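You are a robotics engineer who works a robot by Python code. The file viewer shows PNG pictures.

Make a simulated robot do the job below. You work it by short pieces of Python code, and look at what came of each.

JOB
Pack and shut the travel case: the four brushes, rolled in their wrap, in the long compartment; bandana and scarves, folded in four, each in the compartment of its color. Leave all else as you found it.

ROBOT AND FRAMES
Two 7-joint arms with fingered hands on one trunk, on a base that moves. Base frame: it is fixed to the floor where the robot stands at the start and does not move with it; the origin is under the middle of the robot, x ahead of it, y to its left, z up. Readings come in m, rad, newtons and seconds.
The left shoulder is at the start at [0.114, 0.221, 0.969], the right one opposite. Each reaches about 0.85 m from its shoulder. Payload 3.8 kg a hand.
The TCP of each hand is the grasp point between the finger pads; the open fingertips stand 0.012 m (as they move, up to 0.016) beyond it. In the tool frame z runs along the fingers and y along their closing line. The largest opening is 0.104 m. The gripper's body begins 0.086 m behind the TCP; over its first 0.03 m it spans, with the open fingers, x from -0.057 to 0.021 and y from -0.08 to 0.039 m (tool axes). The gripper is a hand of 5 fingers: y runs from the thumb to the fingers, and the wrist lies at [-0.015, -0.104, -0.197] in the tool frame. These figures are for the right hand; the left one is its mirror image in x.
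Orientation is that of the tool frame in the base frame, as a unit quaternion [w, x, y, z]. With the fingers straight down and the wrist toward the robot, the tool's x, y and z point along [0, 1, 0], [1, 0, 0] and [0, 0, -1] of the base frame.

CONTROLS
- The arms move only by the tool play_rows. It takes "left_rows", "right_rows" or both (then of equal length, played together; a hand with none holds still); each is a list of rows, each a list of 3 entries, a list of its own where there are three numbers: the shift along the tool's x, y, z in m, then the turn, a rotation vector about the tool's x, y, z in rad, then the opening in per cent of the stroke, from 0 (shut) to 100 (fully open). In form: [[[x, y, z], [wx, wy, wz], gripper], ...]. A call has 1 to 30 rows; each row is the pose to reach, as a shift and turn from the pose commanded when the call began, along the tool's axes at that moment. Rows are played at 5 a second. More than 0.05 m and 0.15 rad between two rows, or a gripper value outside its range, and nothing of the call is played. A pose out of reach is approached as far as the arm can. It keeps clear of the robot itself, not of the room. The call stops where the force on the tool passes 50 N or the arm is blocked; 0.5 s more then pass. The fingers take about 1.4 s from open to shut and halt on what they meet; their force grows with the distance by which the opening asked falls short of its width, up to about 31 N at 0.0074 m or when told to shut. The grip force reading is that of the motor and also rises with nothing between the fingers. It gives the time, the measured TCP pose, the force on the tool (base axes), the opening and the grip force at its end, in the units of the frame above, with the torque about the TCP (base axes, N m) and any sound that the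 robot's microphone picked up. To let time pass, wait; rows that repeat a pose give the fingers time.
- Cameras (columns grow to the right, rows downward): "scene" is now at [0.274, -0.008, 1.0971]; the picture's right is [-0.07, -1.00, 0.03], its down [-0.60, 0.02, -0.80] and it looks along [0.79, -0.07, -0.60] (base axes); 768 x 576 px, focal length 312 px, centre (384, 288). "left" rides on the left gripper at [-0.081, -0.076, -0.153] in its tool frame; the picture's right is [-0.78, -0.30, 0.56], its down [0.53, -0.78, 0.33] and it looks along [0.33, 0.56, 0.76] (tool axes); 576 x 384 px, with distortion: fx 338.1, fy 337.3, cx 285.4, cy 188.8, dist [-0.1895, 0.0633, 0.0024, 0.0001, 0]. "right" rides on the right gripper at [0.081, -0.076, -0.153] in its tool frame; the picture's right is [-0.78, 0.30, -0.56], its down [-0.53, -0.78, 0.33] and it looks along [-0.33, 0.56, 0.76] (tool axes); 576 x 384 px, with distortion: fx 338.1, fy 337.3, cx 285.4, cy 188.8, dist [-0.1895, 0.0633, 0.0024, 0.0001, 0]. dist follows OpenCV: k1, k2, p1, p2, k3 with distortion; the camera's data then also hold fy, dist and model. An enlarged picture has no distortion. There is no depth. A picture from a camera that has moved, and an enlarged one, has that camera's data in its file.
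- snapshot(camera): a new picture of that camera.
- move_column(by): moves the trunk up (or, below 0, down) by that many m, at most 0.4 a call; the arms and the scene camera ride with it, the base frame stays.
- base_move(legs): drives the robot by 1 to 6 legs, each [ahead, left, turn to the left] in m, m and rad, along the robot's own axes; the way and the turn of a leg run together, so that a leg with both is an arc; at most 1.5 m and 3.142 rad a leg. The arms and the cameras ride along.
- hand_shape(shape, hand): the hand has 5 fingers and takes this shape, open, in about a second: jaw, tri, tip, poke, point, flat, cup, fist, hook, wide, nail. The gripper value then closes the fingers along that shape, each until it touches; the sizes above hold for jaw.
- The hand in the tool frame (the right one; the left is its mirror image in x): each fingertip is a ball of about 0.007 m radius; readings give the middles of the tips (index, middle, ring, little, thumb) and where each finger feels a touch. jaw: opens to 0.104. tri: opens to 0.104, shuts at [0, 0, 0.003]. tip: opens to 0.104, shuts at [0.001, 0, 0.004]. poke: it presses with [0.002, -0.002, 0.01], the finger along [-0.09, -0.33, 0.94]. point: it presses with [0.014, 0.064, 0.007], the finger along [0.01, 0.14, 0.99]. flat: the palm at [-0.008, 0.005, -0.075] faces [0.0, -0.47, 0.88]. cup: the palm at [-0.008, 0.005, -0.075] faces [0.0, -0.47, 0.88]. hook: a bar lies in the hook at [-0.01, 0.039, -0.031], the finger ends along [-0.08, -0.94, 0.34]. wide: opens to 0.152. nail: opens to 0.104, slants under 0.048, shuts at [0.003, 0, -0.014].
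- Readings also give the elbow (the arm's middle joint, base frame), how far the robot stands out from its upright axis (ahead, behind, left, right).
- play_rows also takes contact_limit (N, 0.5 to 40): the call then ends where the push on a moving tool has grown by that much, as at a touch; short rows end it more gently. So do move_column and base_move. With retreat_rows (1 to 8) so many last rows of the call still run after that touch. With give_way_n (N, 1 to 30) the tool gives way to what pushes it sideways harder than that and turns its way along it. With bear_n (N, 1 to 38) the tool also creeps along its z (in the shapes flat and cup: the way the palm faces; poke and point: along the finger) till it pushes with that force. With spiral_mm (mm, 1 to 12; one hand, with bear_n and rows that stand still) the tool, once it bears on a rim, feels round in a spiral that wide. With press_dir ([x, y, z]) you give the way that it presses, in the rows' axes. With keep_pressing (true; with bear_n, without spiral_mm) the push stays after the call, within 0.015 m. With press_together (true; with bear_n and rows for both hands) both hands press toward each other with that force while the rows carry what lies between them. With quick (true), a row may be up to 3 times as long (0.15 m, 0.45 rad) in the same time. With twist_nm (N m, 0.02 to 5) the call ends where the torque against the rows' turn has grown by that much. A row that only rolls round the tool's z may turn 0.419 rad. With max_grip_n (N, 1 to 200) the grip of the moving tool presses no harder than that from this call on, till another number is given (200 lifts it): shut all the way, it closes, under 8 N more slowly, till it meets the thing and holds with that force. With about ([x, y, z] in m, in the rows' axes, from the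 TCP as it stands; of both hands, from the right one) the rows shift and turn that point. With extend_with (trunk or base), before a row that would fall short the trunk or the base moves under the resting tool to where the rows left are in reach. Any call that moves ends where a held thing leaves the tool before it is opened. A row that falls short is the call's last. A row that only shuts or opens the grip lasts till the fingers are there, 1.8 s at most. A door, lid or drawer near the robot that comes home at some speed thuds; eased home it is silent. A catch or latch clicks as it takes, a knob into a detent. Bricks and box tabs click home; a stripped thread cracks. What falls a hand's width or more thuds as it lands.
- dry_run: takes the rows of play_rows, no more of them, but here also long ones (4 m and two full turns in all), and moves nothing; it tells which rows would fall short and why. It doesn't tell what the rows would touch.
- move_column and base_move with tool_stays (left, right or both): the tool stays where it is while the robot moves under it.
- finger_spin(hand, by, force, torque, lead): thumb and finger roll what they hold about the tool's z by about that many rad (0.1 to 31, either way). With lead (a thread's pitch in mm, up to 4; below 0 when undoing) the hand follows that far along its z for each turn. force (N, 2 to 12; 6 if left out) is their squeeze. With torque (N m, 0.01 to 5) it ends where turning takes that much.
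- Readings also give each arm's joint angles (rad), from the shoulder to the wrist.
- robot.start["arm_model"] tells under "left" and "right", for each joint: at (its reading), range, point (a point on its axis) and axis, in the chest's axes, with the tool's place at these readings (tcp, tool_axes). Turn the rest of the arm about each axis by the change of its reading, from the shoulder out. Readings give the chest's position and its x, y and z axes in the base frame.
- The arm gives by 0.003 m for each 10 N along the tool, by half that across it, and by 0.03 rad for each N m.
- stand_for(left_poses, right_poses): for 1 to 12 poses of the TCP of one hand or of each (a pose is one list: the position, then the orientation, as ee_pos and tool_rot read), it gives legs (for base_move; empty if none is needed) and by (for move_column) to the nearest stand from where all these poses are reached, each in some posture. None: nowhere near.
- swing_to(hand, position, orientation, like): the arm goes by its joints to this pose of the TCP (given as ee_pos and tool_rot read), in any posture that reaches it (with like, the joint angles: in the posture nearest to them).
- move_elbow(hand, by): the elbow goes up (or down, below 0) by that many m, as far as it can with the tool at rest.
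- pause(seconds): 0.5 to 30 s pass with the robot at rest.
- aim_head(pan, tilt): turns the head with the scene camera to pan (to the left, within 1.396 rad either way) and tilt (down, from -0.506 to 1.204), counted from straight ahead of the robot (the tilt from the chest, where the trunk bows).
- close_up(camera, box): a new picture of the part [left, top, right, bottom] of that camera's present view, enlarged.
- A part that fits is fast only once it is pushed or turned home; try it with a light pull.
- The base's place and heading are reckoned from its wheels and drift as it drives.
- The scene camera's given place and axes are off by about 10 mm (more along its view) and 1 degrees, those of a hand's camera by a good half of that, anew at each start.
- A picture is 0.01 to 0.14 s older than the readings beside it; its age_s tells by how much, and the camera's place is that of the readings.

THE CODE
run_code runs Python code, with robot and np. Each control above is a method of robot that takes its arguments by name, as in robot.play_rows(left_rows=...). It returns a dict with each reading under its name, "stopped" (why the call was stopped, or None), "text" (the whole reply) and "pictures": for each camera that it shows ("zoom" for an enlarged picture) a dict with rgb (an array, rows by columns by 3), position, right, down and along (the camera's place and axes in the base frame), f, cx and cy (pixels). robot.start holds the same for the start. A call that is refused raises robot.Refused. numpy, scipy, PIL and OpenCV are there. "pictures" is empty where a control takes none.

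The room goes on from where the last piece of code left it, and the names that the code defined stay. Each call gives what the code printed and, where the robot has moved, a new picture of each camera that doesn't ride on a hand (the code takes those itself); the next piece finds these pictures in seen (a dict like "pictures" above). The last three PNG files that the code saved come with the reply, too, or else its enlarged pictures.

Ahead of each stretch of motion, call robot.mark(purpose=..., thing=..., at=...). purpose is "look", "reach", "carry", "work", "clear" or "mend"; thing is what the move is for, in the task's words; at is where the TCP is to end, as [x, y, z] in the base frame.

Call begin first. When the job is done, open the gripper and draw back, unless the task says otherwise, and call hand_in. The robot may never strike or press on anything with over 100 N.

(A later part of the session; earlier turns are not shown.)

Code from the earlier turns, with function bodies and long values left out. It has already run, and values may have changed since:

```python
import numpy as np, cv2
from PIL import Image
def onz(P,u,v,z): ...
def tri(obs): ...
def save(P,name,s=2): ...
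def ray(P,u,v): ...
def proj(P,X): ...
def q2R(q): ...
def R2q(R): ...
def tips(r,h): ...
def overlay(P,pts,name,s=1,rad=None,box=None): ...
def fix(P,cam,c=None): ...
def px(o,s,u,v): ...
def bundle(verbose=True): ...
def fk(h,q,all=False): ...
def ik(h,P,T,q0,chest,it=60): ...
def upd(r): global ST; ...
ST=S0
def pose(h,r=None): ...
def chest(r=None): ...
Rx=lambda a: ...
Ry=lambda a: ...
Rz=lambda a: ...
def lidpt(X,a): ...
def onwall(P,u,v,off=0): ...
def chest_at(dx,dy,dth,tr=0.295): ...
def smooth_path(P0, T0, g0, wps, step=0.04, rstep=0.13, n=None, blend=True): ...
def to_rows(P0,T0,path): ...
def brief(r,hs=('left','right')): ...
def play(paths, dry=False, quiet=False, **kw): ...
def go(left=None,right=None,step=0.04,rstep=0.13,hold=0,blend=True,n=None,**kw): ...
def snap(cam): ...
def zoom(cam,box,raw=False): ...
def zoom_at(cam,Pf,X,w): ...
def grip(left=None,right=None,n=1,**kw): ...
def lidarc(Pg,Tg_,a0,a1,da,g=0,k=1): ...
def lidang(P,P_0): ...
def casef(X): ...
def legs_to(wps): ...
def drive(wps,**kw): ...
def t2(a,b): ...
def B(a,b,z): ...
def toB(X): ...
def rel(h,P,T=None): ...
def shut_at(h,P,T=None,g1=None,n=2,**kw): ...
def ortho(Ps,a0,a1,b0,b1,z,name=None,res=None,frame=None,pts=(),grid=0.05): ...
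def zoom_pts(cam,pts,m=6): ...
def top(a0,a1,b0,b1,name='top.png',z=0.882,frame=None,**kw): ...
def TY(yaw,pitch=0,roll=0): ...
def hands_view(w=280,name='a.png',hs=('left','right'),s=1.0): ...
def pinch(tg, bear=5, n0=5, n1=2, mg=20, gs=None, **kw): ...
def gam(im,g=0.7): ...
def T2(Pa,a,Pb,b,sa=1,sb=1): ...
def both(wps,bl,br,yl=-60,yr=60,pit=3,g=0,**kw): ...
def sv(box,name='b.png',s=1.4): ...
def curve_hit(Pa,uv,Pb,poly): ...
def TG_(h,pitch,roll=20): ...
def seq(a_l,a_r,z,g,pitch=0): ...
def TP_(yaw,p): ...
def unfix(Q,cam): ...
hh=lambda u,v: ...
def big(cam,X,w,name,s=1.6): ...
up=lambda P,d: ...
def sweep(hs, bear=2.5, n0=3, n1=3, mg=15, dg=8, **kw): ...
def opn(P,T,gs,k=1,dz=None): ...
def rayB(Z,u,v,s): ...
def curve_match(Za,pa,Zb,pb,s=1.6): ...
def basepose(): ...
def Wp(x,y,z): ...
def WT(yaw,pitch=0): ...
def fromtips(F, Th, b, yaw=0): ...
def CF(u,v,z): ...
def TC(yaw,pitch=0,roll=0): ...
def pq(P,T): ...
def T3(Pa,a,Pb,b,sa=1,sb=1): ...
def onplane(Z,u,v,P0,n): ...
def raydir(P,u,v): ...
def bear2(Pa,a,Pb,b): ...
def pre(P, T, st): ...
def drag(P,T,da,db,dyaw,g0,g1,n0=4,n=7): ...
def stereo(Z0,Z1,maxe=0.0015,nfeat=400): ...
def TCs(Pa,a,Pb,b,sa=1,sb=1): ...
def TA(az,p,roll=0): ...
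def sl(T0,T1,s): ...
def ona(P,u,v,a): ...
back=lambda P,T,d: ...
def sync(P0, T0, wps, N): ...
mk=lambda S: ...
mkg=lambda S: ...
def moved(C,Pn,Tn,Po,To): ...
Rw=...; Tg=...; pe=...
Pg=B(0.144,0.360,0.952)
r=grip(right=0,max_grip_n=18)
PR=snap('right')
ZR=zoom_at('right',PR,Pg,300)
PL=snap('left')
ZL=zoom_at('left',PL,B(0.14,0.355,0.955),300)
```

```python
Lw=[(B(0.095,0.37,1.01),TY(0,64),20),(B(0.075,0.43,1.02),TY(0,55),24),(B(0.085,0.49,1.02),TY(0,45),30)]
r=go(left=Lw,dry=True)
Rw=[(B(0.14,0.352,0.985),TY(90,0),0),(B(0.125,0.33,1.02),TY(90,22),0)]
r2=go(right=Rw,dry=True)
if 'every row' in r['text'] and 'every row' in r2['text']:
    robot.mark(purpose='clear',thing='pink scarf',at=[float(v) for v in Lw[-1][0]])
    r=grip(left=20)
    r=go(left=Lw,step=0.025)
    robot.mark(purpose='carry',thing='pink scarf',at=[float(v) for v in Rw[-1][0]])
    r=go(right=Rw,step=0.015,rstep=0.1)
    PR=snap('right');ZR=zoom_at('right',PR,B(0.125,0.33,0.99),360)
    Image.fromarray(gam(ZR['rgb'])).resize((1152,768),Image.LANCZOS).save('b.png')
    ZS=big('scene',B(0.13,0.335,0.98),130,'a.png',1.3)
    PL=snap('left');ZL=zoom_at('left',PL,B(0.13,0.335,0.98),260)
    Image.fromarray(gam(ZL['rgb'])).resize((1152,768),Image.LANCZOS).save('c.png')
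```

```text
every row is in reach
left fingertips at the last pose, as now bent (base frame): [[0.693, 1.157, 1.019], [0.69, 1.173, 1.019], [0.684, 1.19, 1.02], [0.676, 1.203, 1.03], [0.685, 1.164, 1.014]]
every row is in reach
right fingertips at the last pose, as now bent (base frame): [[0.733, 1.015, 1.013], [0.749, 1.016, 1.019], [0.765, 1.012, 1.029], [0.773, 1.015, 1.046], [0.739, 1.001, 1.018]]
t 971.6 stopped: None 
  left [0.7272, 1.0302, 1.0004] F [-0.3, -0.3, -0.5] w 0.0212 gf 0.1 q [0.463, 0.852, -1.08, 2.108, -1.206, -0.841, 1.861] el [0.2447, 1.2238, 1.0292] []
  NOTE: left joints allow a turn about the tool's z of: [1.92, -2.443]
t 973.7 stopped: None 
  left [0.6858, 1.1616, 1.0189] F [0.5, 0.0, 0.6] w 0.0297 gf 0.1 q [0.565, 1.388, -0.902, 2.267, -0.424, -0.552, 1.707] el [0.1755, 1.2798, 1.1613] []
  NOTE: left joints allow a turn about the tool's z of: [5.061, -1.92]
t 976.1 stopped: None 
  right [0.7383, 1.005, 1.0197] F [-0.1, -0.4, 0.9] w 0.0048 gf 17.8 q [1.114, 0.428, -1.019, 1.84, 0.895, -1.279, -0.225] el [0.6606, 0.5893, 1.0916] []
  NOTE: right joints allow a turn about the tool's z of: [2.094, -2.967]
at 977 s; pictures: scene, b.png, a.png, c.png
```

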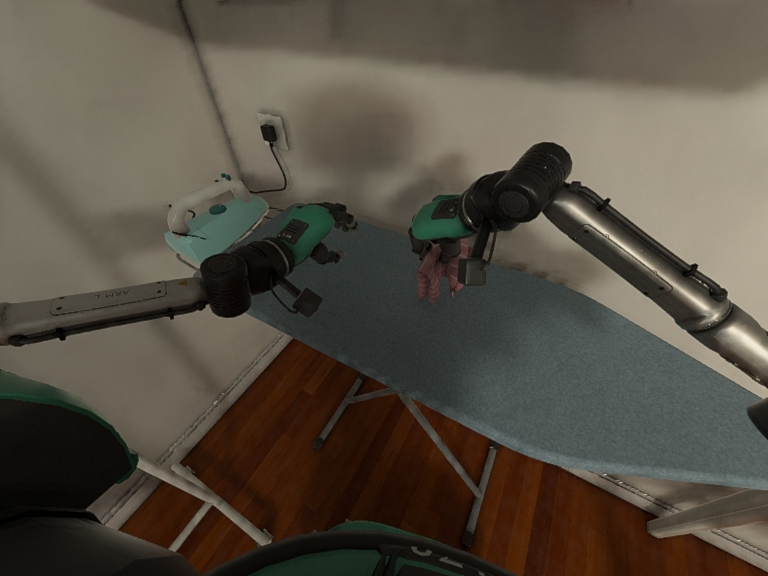

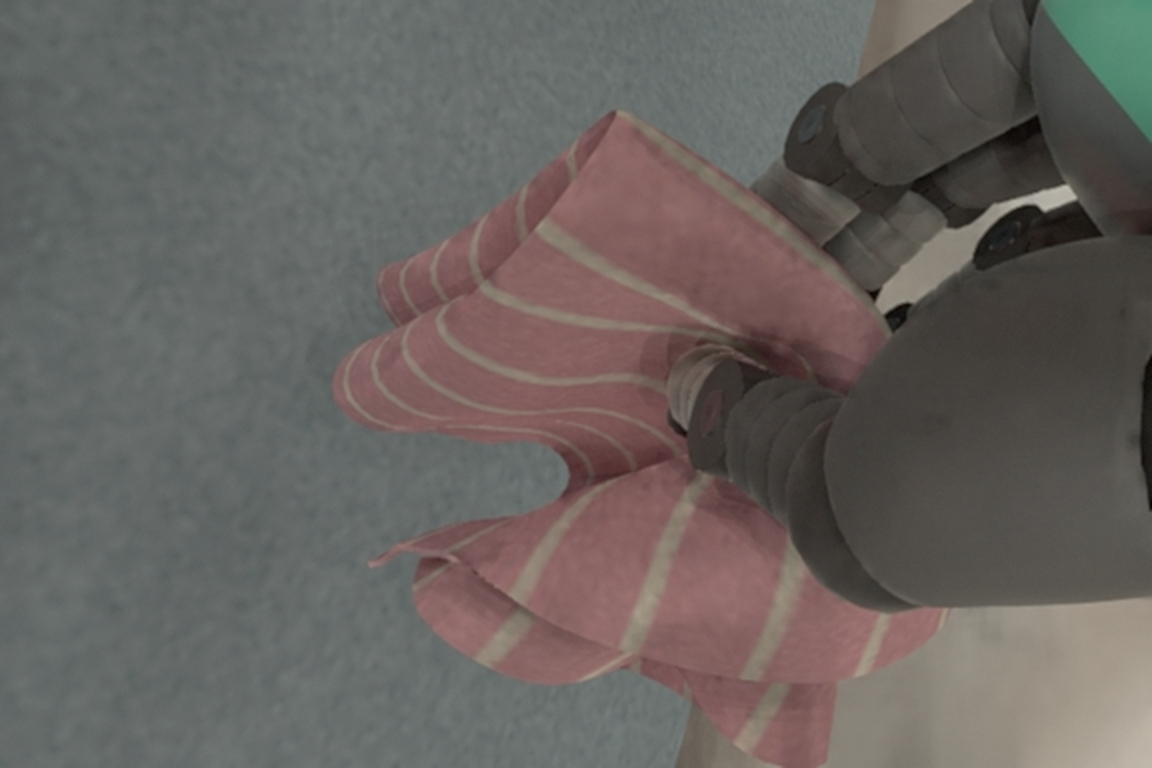

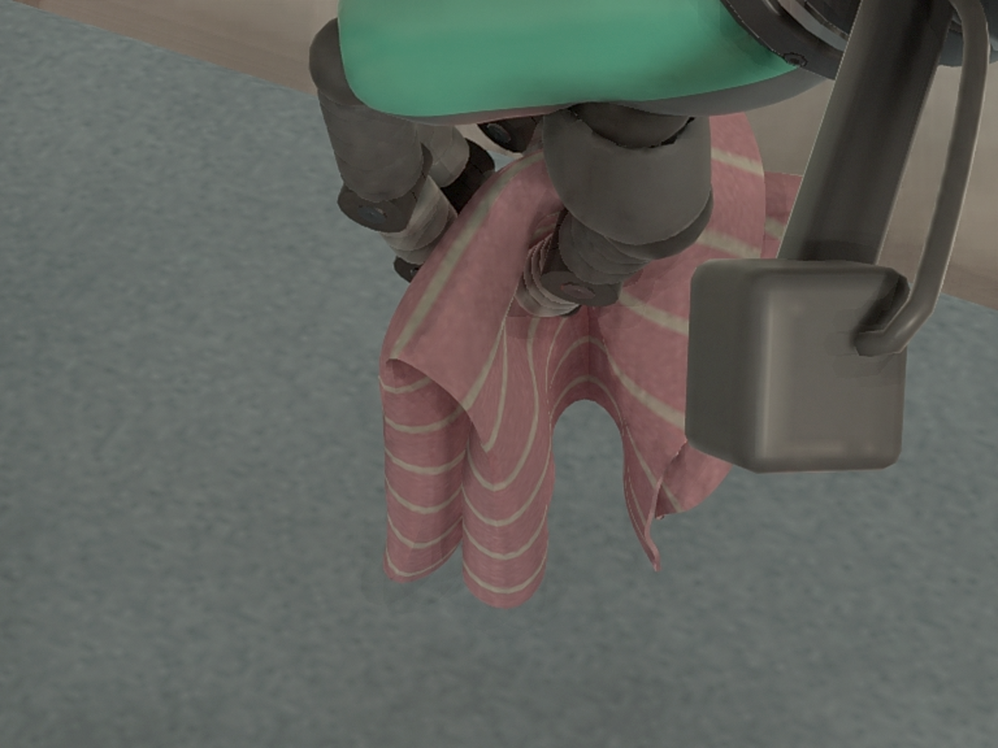

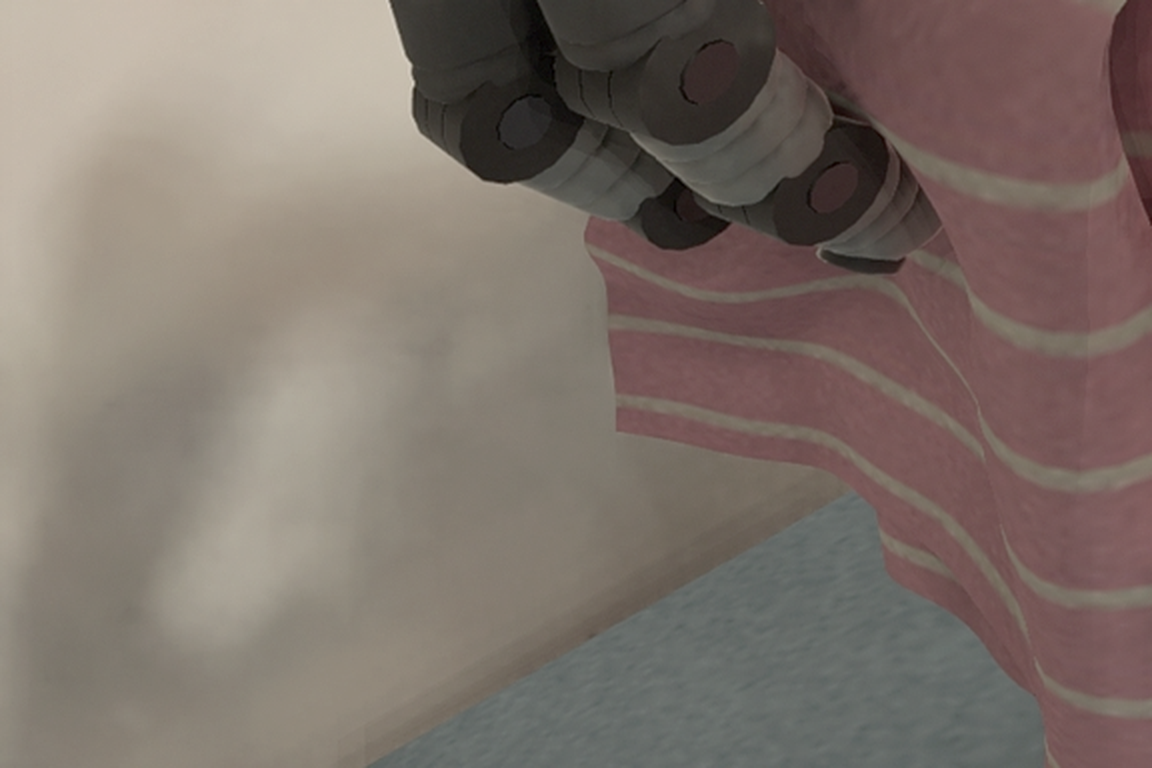

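```python
PL=snap('left');Image.fromarray(gam(PL['rgb'])).resize((1152,768),Image.LANCZOS).save('c.png')
PR=snap('right');Image.fromarray(gam(PR['rgb'])).resize((1152,768),Image.LANCZOS).save('b.png')
for k,(a,b) in {'ridge near':((395,357),(615,112)),'Rfold bottom':((503,606),(335,390)),'Lfold bottom':((392,580),(380,280)),'R corner':((657,570),(371,565)),'notch':((585,400),(568,475)),'inner s12':((680,505),(488,660))}.items(): print(k,T2(ZS,a,ZR,b,1.3,2))
print([toB(t).round(3).tolist() for t in tips(ST,'right')])
print(toB(np.array(PL['position'])),toB(np.array(PR['position'])))
```

```text
ridge near (array([0.0709, 0.337 , 1.0321]), [array([ 0. , -2.2]), array([-2.1, -0.1])])
Rfold bottom (array([0.1248, 0.3239, 0.9095]), [array([2.7, 1.9]), array([ 1.5, -1.9])])
Lfold bottom (array([0.1248, 0.3547, 0.9021]), [array([1.1, 1.4]), array([ 1. , -0.7])])
R corner (array([0.1506, 0.2939, 0.9156]), [array([4.9, 0.5]), array([ 0.6, -3.6])])
notch (array([0.1996, 0.3361, 0.9142]), [array([-0.4, -1.2]), array([-0.8,  0.3])])
inner s12 (array([0.0932, 0.2757, 1.012 ]), [array([ 22.7, -30.1]), array([-31.4, -23.5])])
[[0.12, 0.339, 1.014], [0.135, 0.338, 1.021], [0.151, 0.335, 1.029], [0.16, 0.336, 1.047], [0.124, 0.326, 1.018]]
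[-0.0668  0.409   1.073 ] [0.0069 0.2615 1.118 ]
at 977 s; pictures: c.png, b.png
```

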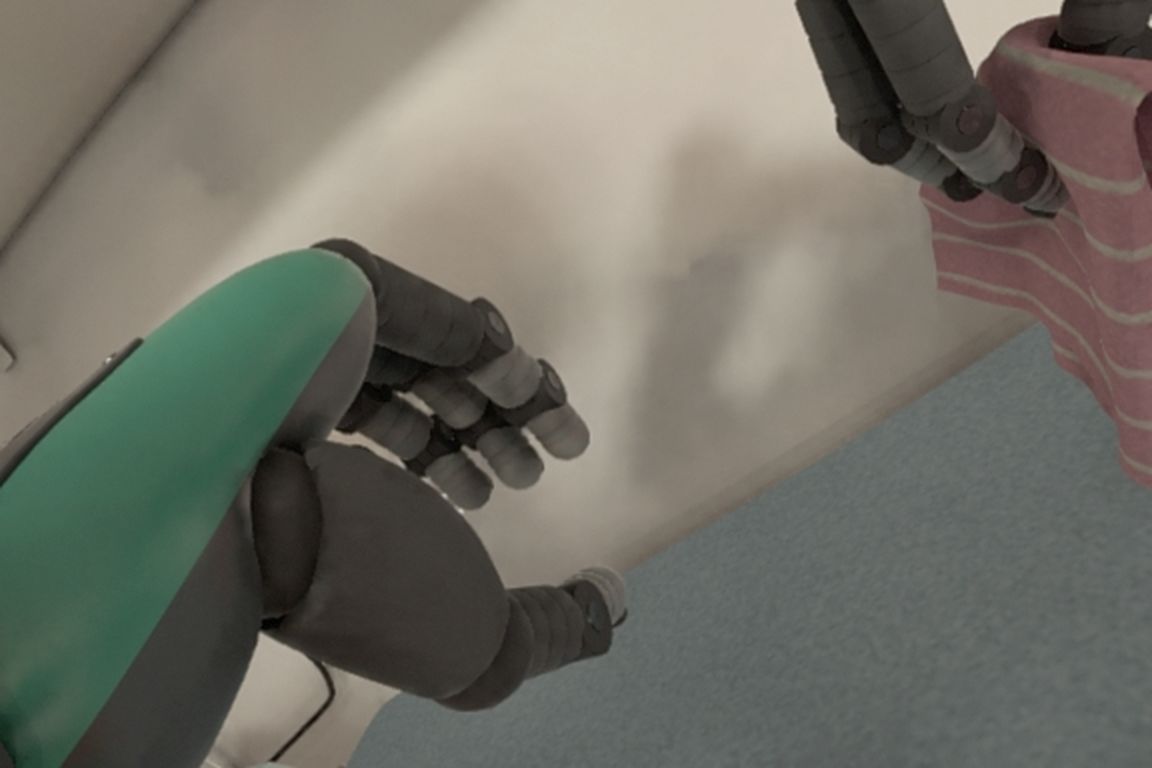

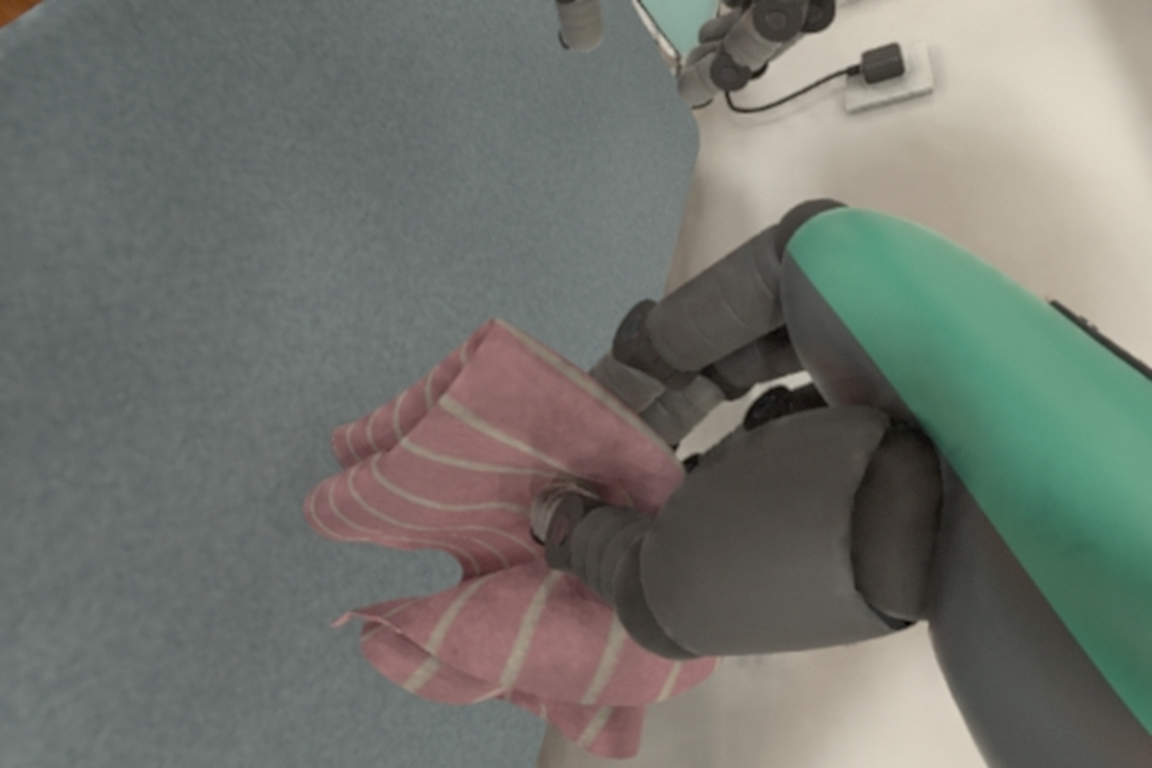

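```python
Rw=[(B(0.11,0.325,1.035),TY(90,-12),0)]
Lw=[(B(0.03,0.50,1.01),TA(-25,45),30)]
r=go(right=Rw,left=Lw,dry=True)
if 'every row' in r['text']:
    robot.mark(purpose='carry',thing='pink scarf',at=[float(v) for v in Rw[-1][0]])
    r=go(right=Rw,left=Lw,step=0.02,rstep=0.1)
    PR=snap('right');ZR=zoom_at('right',PR,B(0.11,0.325,1.0),360)
    Image.fromarray(gam(ZR['rgb'])).resize((1152,768),Image.LANCZOS).save('b.png')
    ZS=big('scene',B(0.12,0.33,0.99),130,'a.png',1.3)
    PL=snap('left');ZL=zoom_at('left',PL,B(0.12,0.33,0.99),260)
    Image.fromarray(gam(ZL['rgb'])).resize((1152,768),Image.LANCZOS).save('c.png')
```

```text
every row is in reach
left fingertips at the last pose, as now bent (base frame): [[0.646, 1.155, 1.025], [0.651, 1.171, 1.025], [0.654, 1.188, 1.027], [0.653, 1.205, 1.037], [0.616, 1.172, 0.993]]
right fingertips at the last pose, as now bent (base frame): [[0.716, 1.008, 1.032], [0.733, 1.01, 1.029], [0.751, 1.007, 1.028], [0.768, 1.01, 1.037], [0.724, 0.996, 1.034]]
t 979.8 stopped: None 
  left [0.6287, 1.169, 1.0123] F [-0.6, -0.5, -0.5] w 0.0299 gf 0.1 q [-0.459, 1.196, 0.246, 2.126, -0.625, 0.298, 1.719] el [0.1036, 1.2434, 1.1173] []
  right [0.7251, 0.998, 1.0357] F [-0.2, 0.9, -0.1] w 0.0047 gf 18.0 q [1.145, 0.311, -0.841, 1.473, 1.4, -1.47, -0.297] el [0.6651, 0.6217, 1.0997] []
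  NOTE: left joints allow a turn about the tool's z of: [4.712, -2.443] | right joints allow a turn about the tool's z of: [2.967, -1.222]
at 980 s; pictures: scene, b.png, a.png, c.png
```

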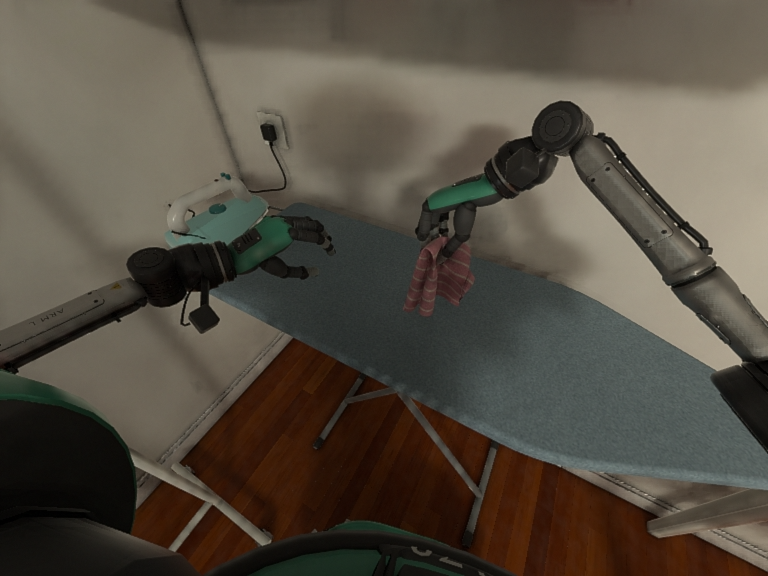

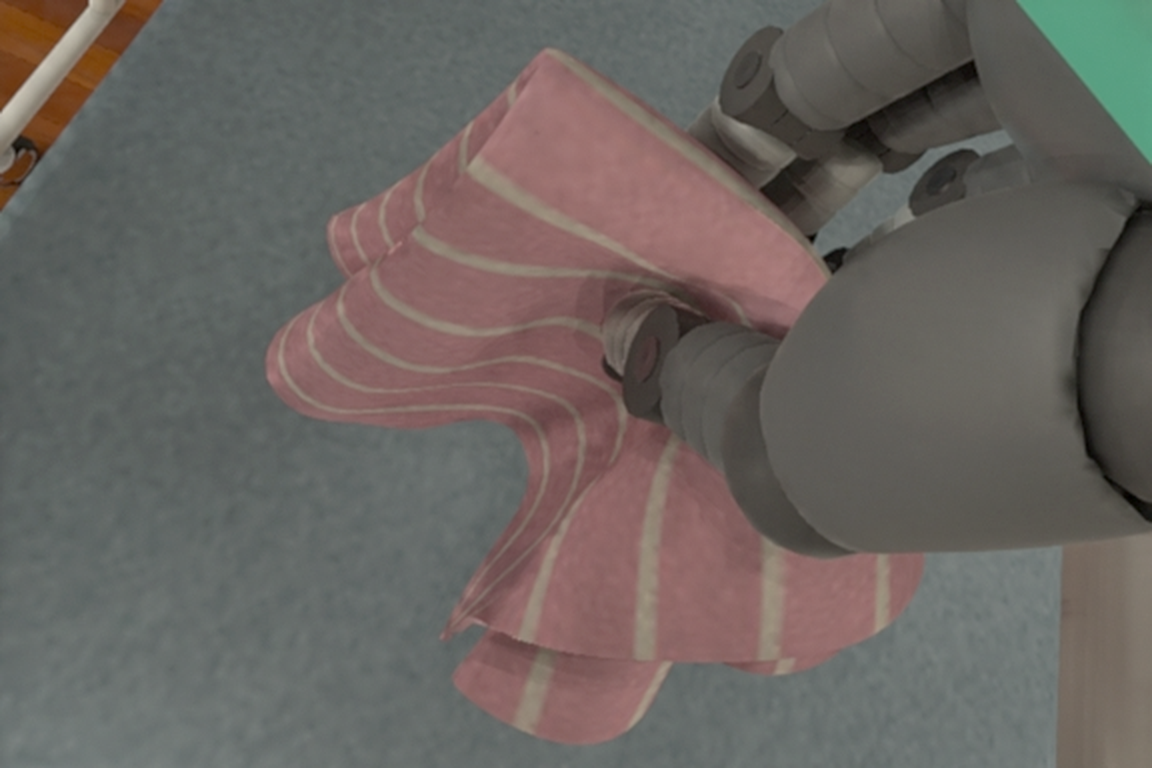

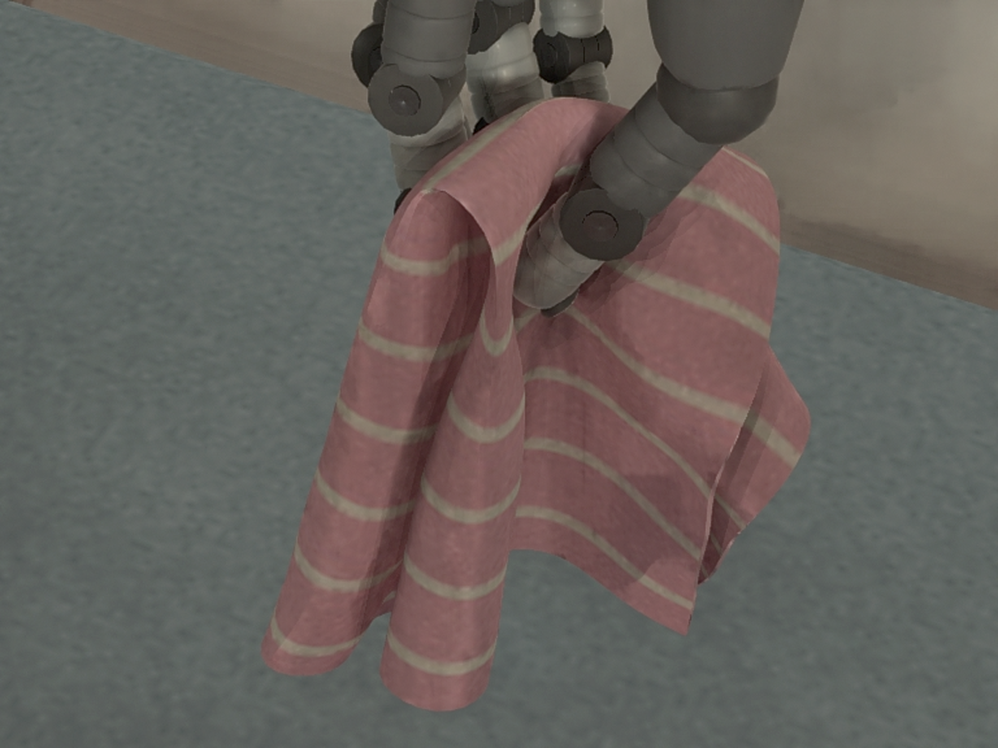

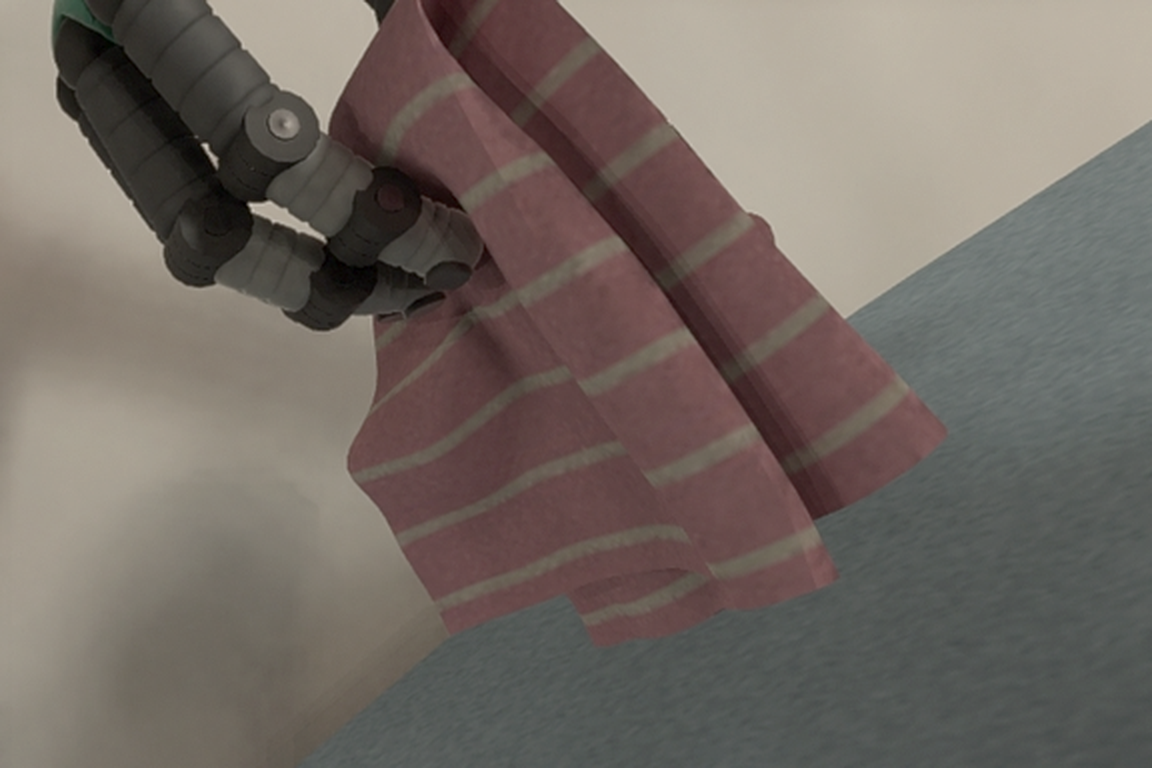

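```python
print(ST['text'])
print(CF(0.46,-0.206,0.79),CF(0,0,0.76),CF(0.55,-0.3,0.76))
print(robot.start['text'][:1500])
```

```text
time: 979.8
left_ee_pos: [0.6287, 1.169, 1.0123]
left_tool_rot: [0.314, 0.756, 0.53, 0.222]
left_wrist_force: [-0.6, -0.5, -0.5]
left_moment: [0.03, 0.0, 0.0]
left_gripper_width: 0.0299
left_grip_force: 0.1
left_shape: jaw
left_fingertips: [[-0.0058, 0.0229, 0.0037], [0.0108, 0.0225, 0.0037], [0.0285, 0.0233, -0.0015], [0.0436, 0.0256, -0.012], [-0.0006, -0.0221, 0.0029]]
left_joint angles: [-0.459, 1.196, 0.246, 2.126, -0.625, 0.298, 1.719]
left_elbow: [0.1036, 1.2434, 1.1173]
right_ee_pos: [0.7251, 0.998, 1.0357]
right_tool_rot: [-0.102, -0.047, 0.994, -0.002]
right_wrist_force: [-0.2, 0.9, -0.1]
right_moment: [0.02, -0.01, 0.04]
right_gripper_width: 0.0047
right_grip_force: 18.0
right_shape: jaw
right_fingertips: [[0.0068, 0.0098, 0.0039], [-0.0106, 0.0092, 0.0029], [-0.0283, 0.0056, 0.001], [-0.0436, 0.0072, -0.0118], [0.0011, -0.0029, 0.001]]
right_joint angles: [1.145, 0.311, -0.841, 1.473, 1.4, -1.47, -0.297]
right_elbow: [0.6651, 0.6217, 1.0997]
left joints allow a turn about the tool's z of: [4.712, -2.443]
right joints allow a turn about the tool's z of: [2.967, -1.222]
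trunk travel left (down, up): [-0.292, 0.164]
robot x, y, heading: [0.2868, 0.7827, 0.384]
stands out: [0.569, 0.358, 0.571, 0.367]
chest position: [0.278, 0.7807, 1.2209]
chest axes: [[0.9261, 0.3701, -0.0728], [-0.3711, 0.9286, 0.0], [0.0676, 0.0271, 0.9973]]
head pan, tilt: [0.248, 0.723]
[ 0.9994 -0.1281  0.79  ] [0.5229 0.0362 0.76  ] [ 1.0974 -0.2137  0.76  ]
time: 0.0
left_ee_pos: [0.5723, 0.141, 0.9898]
left_tool_rot: [0.0, 0.707, 0.707, -0.001]
left_wrist_force: [0.5, -0.3, -0.1]
left_moment: [0.04, -0.01, 0.02]
left_gripper_width: 0.1037
left_grip_force: 0.1
left_shape: jaw
left_fingertips: [[-0.006, 0.058, 0.0034], [0.0112, 0.0588, 0.0039], [0.028, 0.0601, 0.0004], [0.043, 0.0567, -0.0194], [0.0, -0.0597, 0.0022]]
left_joint angles: [1.806, 0.597, -0.717, 1.859, 1.005, -2.011, 0.853]
left_elbow: [0.3685, 0.3674, 0.9566]
right_ee_pos: [0.4066, -0.2514, 0.9767]
right_tool_rot: [0.0, 0.707, 0.707, 0.001]
right_wrist_force: [0.6, 0.1, 0.1]
right_moment: [0.0, 0.0, -0.02]
right_gripper_width: 0.1038
right_grip_force: 0.1
right_shape: jaw
right_fingertips: [[0.0048, 0.0576, 0.0028], [-0.0103, 0.06, 0.0031], [-0.0271, 0.0587, 0.0001], [-0.043, 0.0566, -0.0187], [0.0003, -0.0592, 0.0027]]
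right_joint angles: [0.826, 1.82, 0.33, 2.402, 1.829, -1.475, 0.883]
right_elbow: [0.1034, -0.5041, 1.0534]
trunk travel left (down, up): [-0.075, 0.381]
robot x, y, heading: [0.0003, 0.0013, 0.005]
stands out: [0.647, 0.316, 0.447, 0.577]
chest position: [0.0778, -0.0005, 0.9833]
chest axes: [[0.9295, 0.0, -0.3689], [0.0, 1.0, 0.0], [0.3689, 0.0, 0.9295]]
head pan, tilt: [-0.07, 0.271]
at 980 s; pictures: none, as the robot has not moved
```

```python
Rrel=TY(90,0).T@TY(90,-8)
q0=[1.0,0.4,-0.9,1.4,0.5,-1.3,0.6]
for st in ((0.24,0.25,-3),(0.24,0.18,0),(0.22,0.15,5)):
  for tr in (0.295,0.22,0.15,0.075):
    ch2=chest_at(*st,tr=tr);out=[]
    for p in (-10,0,15,30):
        best=None;q=q0
        for u in np.arange(0.36,0.64,0.01):
            q,e,el=ik('right',CF(u,-0.185,0.795),TC(8,p)@Rrel,q,ch2)
            if e<1.5e-3 and q[3]>0.45: best=(round(float(u),2),np.round(casef(el),2).tolist())
        out.append(best)
    print(st,tr,out)
```

```text
(0.24, 0.25, -3) 0.295 [None, None, (0.37, [-0.07, -0.14, 1.07]), (0.38, [-0.05, -0.16, 1.11])]
(0.24, 0.25, -3) 0.22 [(0.37, [-0.0, -0.14, 1.04]), (0.4, [-0.01, -0.14, 1.03]), (0.44, [-0.01, -0.14, 1.02]), (0.46, [-0.02, -0.14, 1.0])]
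(0.24, 0.25, -3) 0.15 [(0.41, [0.03, -0.15, 0.99]), (0.45, [0.04, -0.14, 0.99]), (0.49, [0.03, -0.14, 0.97]), (0.52, [0.03, -0.13, 0.96])]
(0.24, 0.25, -3) 0.075 [(0.44, [0.07, -0.15, 0.94]), (0.48, [0.07, -0.14, 0.94]), (0.53, [0.07, -0.14, 0.93]), (0.56, [0.06, -0.14, 0.9])]
(0.24, 0.18, 0) 0.295 [None, (0.38, [-0.02, -0.17, 1.09]), (0.41, [-0.04, -0.17, 1.07]), (0.42, [-0.03, -0.19, 1.09])]
(0.24, 0.18, 0) 0.22 [(0.4, [0.01, -0.18, 1.03]), (0.43, [0.01, -0.19, 1.03]), (0.47, [0.01, -0.18, 1.02]), (0.49, [-0.0, -0.19, 1.0])]
(0.24, 0.18, 0) 0.15 [(0.44, [0.05, -0.19, 0.99]), (0.48, [0.06, -0.17, 0.99]), (0.52, [0.05, -0.18, 0.97]), (0.55, [0.05, -0.17, 0.96])]
(0.24, 0.18, 0) 0.075 [(0.47, [0.09, -0.19, 0.94]), (0.51, [0.09, -0.18, 0.94]), (0.56, [0.09, -0.17, 0.93]), (0.59, [0.09, -0.18, 0.9])]
(0.22, 0.15, 5) 0.295 [None, (0.38, [-0.03, -0.2, 1.08]), (0.41, [-0.04, -0.2, 1.07]), (0.43, [-0.03, -0.2, 1.09])]
(0.22, 0.15, 5) 0.22 [(0.41, [0.03, -0.19, 1.04]), (0.44, [0.02, -0.19, 1.03]), (0.48, [0.02, -0.19, 1.02]), (0.5, [0.03, -0.19, 1.07])]
(0.22, 0.15, 5) 0.15 [(0.45, [0.06, -0.19, 1.0]), (0.48, [0.06, -0.19, 0.98]), (0.52, [0.05, -0.2, 0.97]), (0.55, [0.05, -0.2, 0.96])]
(0.22, 0.15, 5) 0.075 [(0.48, [0.1, -0.18, 0.95]), (0.51, [0.09, -0.19, 0.93]), (0.56, [0.09, -0.19, 0.92]), (0.59, [0.08, -0.2, 0.9])]
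at 980 s; pictures: none, as the robot has not moved
```

```python
robot.mark(purpose='carry',thing='pink scarf',at=[float(v) for v in CF(0.475,-0.18,0.795)])
r=drive([(0.18,0.55,8),(0.19,0.30,0),(0.226,0.195,0)])
r=upd(robot.aim_head(pan=-0.42,tilt=0.66))
brief(r)
Zt=top(-0.05,0.58,-0.36,0.05,'a.png',z=0.79,frame=CF)
```

```text
base [0.219, 0.202, -0.011] None t 984.9
t 986.6 stopped: None 
  left [0.6822, 0.4292, 1.0106] F [0.6, -0.7, 0.3] w 0.0299 gf 0.0 q [-0.461, 1.197, 0.248, 2.128, -0.625, 0.295, 1.721] el [0.2254, 0.6995, 1.1186] []
  right [0.7067, 0.2353, 1.0339] F [-0.5, -0.5, 0.2] w 0.0048 gf 17.9 q [1.147, 0.309, -0.843, 1.468, 1.401, -1.475, -0.293] el [0.5082, -0.0889, 1.0983] []
at 987 s; pictures: scene, a.png
```

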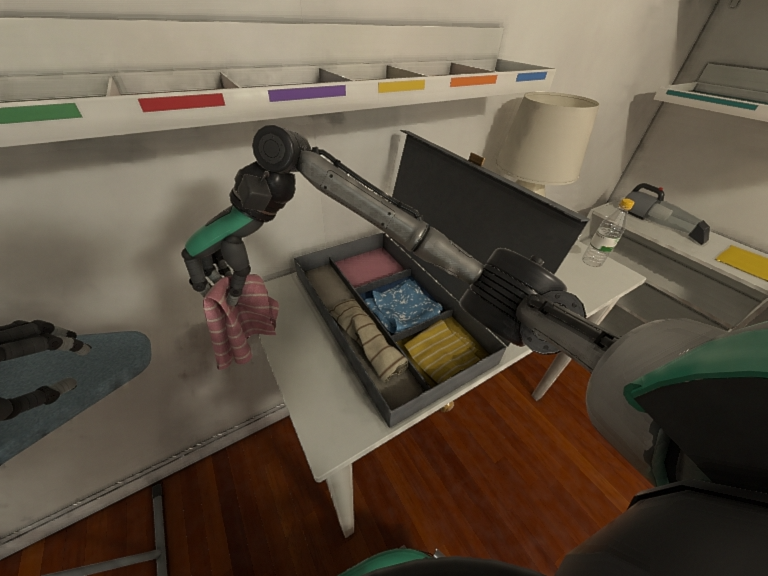

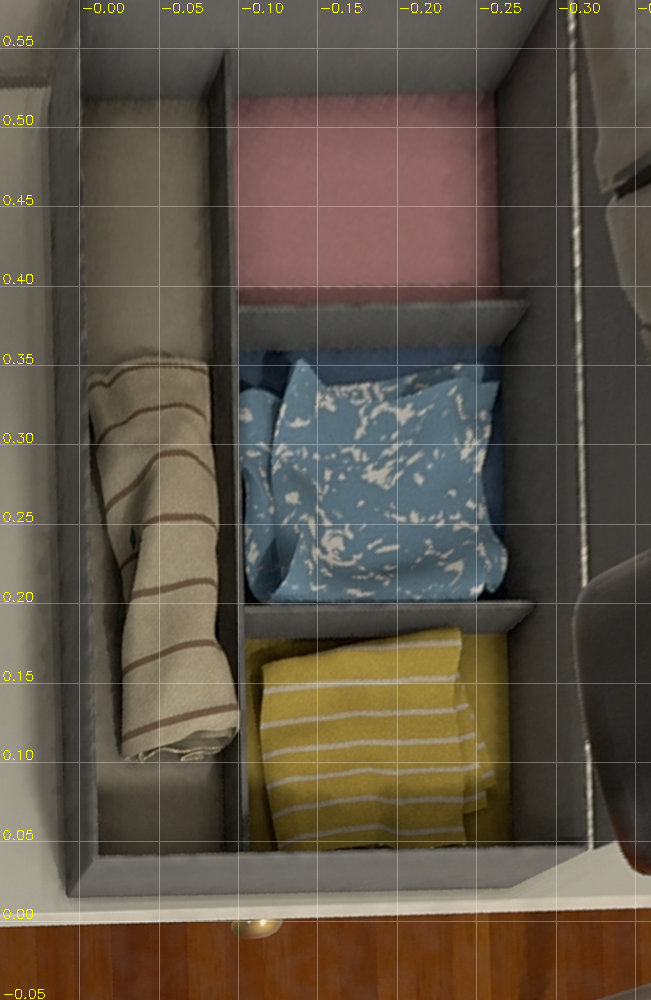

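```python
Rrel=TY(90,0).T@TY(90,-8)
Rw=[(CF(0.25,0.0,1.0),TC(38,4)@Rrel,0),(CF(0.335,-0.175,0.965),TC(0,8)@Rrel,0)]
r=go(right=Rw,dry=True)
if 'every row' in r['text']:
    r=go(right=Rw,step=0.028,rstep=0.1)
    print(casef(np.array(r['right_elbow'])))
```

```text
every row is in reach
right fingertips at the last pose, as now bent (base frame): [[0.881, -0.1, 0.965], [0.883, -0.117, 0.963], [0.879, -0.135, 0.962], [0.881, -0.152, 0.973], [0.868, -0.107, 0.965]]
t 990.2 stopped: None 
  right [0.8728, -0.1079, 0.9664] F [-0.4, -0.4, 0.4] w 0.0048 gf 18.2 q [0.899, 0.763, -0.59, 1.333, 0.977, -0.998, 0.166] el [0.4263, -0.2101, 1.0872] []
  NOTE: right joints allow a turn about the tool's z of: [1.92, -1.047]
[-0.1181 -0.2367  1.0872]
at 990 s; pictures: scene
```

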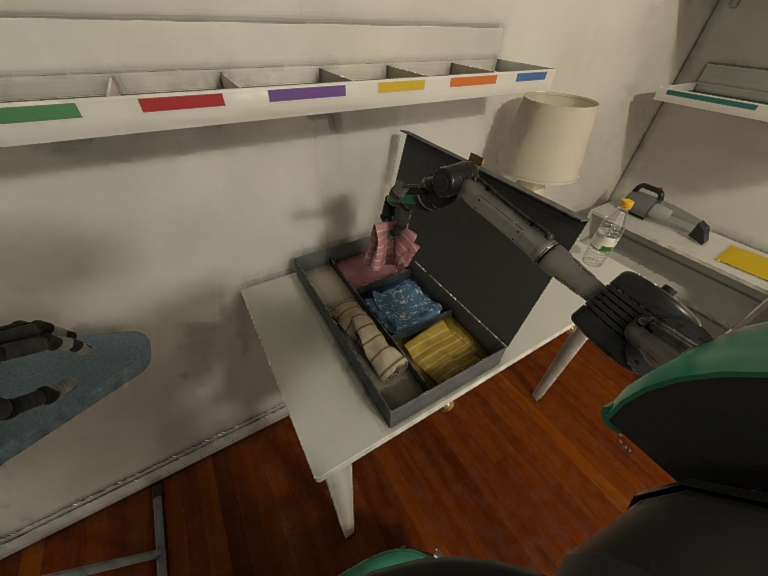

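```python
X,Y,Hh=ST['robot x, y, heading']
def lid_clear(p):
    c=casef(p);n0=np.array([-0.292,0.82]);d=np.array([-np.sin(np.radians(9.5)),np.cos(np.radians(9.5))])
    t=np.clip((c[1:]-n0)@d,0,0.31);u=np.clip(c[0],0.012,0.56)
    return float(np.linalg.norm(c-np.r_[u,n0+t*d]))
def sim(seq,q=None):
    q=np.array(q or ST['right_joint angles']);P0,T0=pose('right');tr0,y0=0.292,Y
    for (P,T,tr,y) in seq:
        P=P0 if P is None else P;T=T0 if T is None else T
        for s in np.linspace(0,1,9)[1:]:
            chs=chest_at(X,y0+(y-y0)*s,np.degrees(Hh),tr0+(tr-tr0)*s)
            q,e,el=ik('right',P0+(P-P0)*s,sl(T0,T,s),q,chs)
        print(np.round(casef(P),3),tr,y,'err',round(e,4),'q4',round(q[3],2),'el',np.round(casef(el),3),'lid',round(lid_clear(el),3))
        P0,T0,tr0,y0=P,T,tr,y
for tr,y in((0.15,Y),(0.12,Y),(0.10,Y+0.05)):
    print('--')
    sim([(CF(0.39,-0.185,0.925),TC(0,5)@Rrel,0.292,Y),(None,None,tr,y),(CF(0.415,-0.185,0.875),TC(0,0)@Rrel,tr,y),(CF(0.46,-0.175,0.83),TC(0,0)@Rrel,tr,y),(CF(0.49,-0.165,0.795),TC(0,8)@Rrel,tr,y)])
ZS=big('scene',CF(0.4,-0.19,0.87),150,'a.png',1.3)
PR=snap('right');Image.fromarray(gam(PR['rgb'])).resize((1152,768),Image.LANCZOS).save('b.png')
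```

```text
--
[ 0.39  -0.185  0.925] 0.292 0.2022 err 0.0 q4 0.83 el [-0.057 -0.186  1.102] lid 0.166
[ 0.39  -0.185  0.925] 0.15 0.2022 err 0.0 q4 1.3 el [-0.03  -0.24   0.971] lid 0.087
[ 0.415 -0.185  0.875] 0.15 0.2022 err 0.0002 q4 1.05 el [-0.005 -0.213  0.973] lid 0.104
[ 0.46  -0.175  0.83 ] 0.15 0.2022 err 0.0 q4 0.64 el [ 0.032 -0.165  0.991] lid 0.153
[ 0.49  -0.165  0.795] 0.15 0.2022 err 0.0002 q4 0.54 el [ 0.035 -0.149  0.977] lid 0.167
--
[ 0.39  -0.185  0.925] 0.292 0.2022 err 0.0 q4 0.83 el [-0.057 -0.186  1.102] lid 0.166
[ 0.39  -0.185  0.925] 0.12 0.2022 err 0.0 q4 1.33 el [-0.018 -0.244  0.947] lid 0.075
[ 0.415 -0.185  0.875] 0.12 0.2022 err 0.0002 q4 1.11 el [ 0.004 -0.221  0.947] lid 0.091
[ 0.46  -0.175  0.83 ] 0.12 0.2022 err 0.0 q4 0.79 el [ 0.035 -0.181  0.957] lid 0.132
[ 0.49  -0.165  0.795] 0.12 0.2022 err 0.0001 q4 0.75 el [ 0.034 -0.171  0.936] lid 0.138
--
[ 0.39  -0.185  0.925] 0.292 0.2022 err 0.0 q4 0.83 el [-0.057 -0.186  1.102] lid 0.166
[ 0.39  -0.185  0.925] 0.1 0.2522 err 0.0 q4 1.25 el [-0.013 -0.206  0.939] lid 0.107
[ 0.415 -0.185  0.875] 0.1 0.2522 err 0.0002 q4 1.04 el [ 0.01  -0.184  0.94 ] lid 0.126
[ 0.46  -0.175  0.83 ] 0.1 0.2522 err 0.0 q4 0.71 el [ 0.043 -0.146  0.95 ] lid 0.166
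[ 0.49  -0.165  0.795] 0.1 0.2522 err 0.0001 q4 0.71 el [ 0.041 -0.139  0.926] lid 0.168
at 991 s; pictures: a.png, b.png
```

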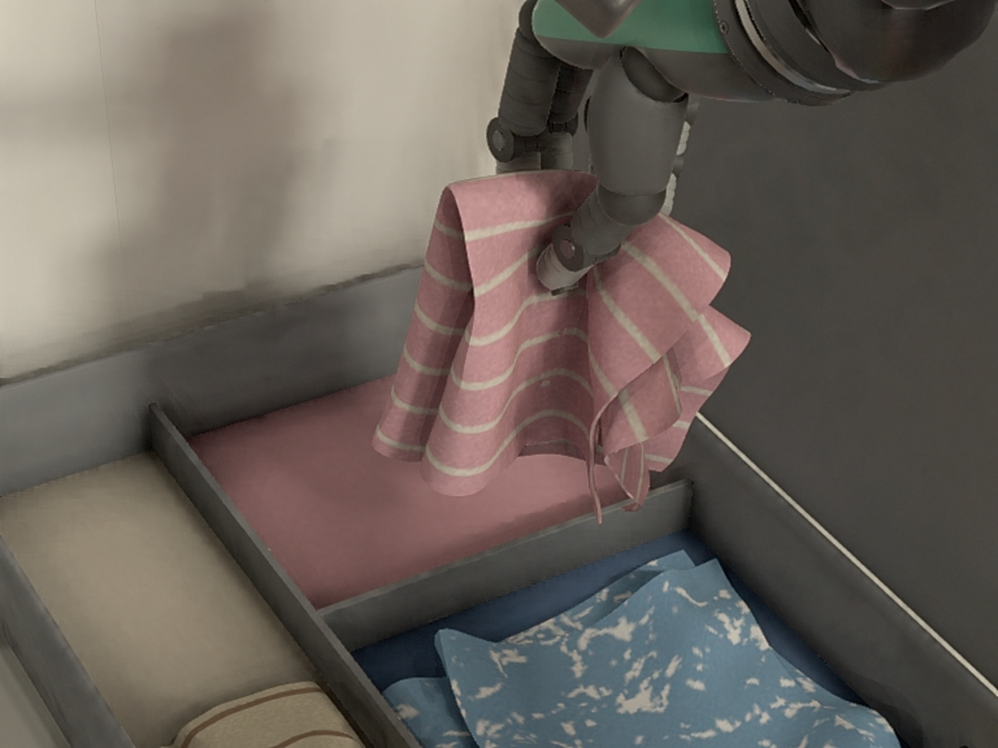

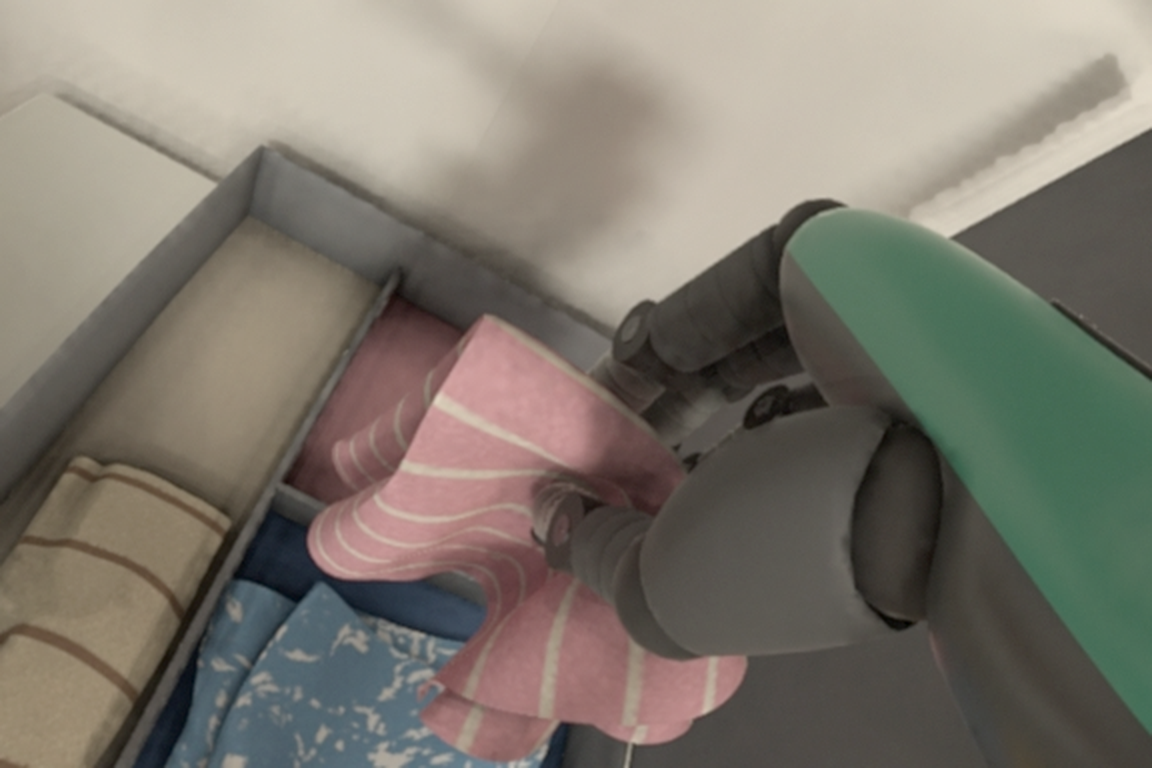

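```python
Rw=[(CF(0.385,-0.185,0.93),TC(5,5)@Rrel,0)]
r=go(right=Rw,dry=True)
if 'every row' in r['text']:
    r=go(right=Rw,step=0.02)
    el=np.array(r['right_elbow']);print(casef(el),lid_clear(el))
    r=upd(robot.move_column(by=-0.08,tool_stays='both'));brief(r)
    el=np.array(r['right_elbow']);print(casef(el),lid_clear(el),r['trunk travel left (down, up)'],casef(pose('right')[0]))
```

```text
every row is in reach
right fingertips at the last pose, as now bent (base frame): [[0.93, -0.105, 0.928], [0.933, -0.123, 0.925], [0.931, -0.141, 0.926], [0.935, -0.157, 0.937], [0.918, -0.114, 0.929]]
t 992.2 stopped: None 
  right [0.9219, -0.1149, 0.9296] F [-0.6, -0.5, -0.9] w 0.0048 gf 17.5 q [1.117, 0.529, -0.628, 0.792, 1.07, -0.967, -0.208] el [0.4817, -0.1504, 1.106] []
  NOTE: right joints allow a turn about the tool's z of: [1.396, -0.349]
[-0.0576 -0.1822  1.106 ] 0.1703745898656202
t 994.5 stopped: None 
  left [0.6815, 0.4287, 1.0129] F [-0.3, -0.1, -0.8] w 0.0299 gf 0.0 q [-0.84, 1.25, 0.885, 2.299, -0.752, 0.298, 2.087] el [0.2295, 0.7109, 1.08] []
  right [0.9219, -0.1144, 0.931] F [-0.5, 0.4, 0.9] w 0.0048 gf 17.9 q [1.218, 0.66, -0.614, 1.079, 1.061, -1.15, -0.033] el [0.4924, -0.1882, 1.0369] []
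[-0.0503 -0.2208  1.0369] 0.12298512716791365 [-0.212, 0.245] [ 0.384  -0.1855  0.931 ]
at 995 s; pictures: scene
```

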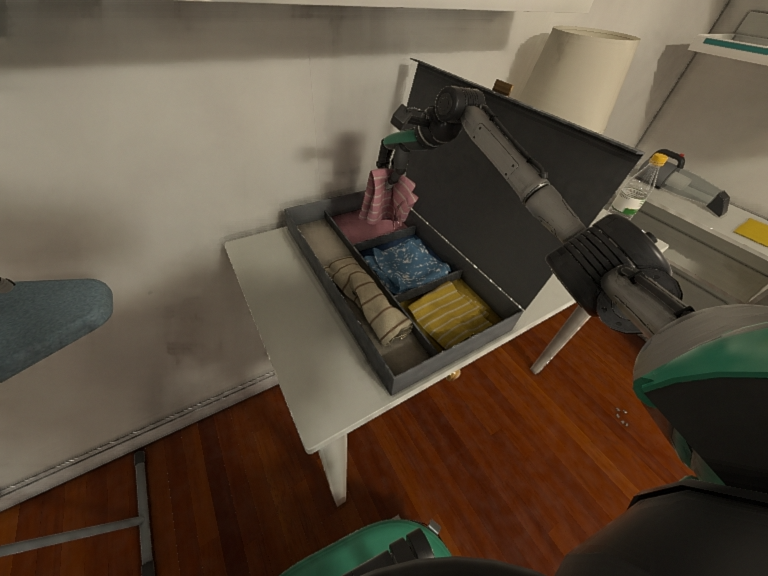

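```python
ZS=big('scene',CF(0.42,-0.19,0.85),130,'a.png',1.3)
PR=snap('right');ZR=zoom_at('right',PR,CF(0.40,-0.17,0.85),420)
Image.fromarray(gam(ZR['rgb'])).resize((1152,768),Image.LANCZOS).save('b.png')
```

```text
at 995 s; pictures: a.png, b.png
```

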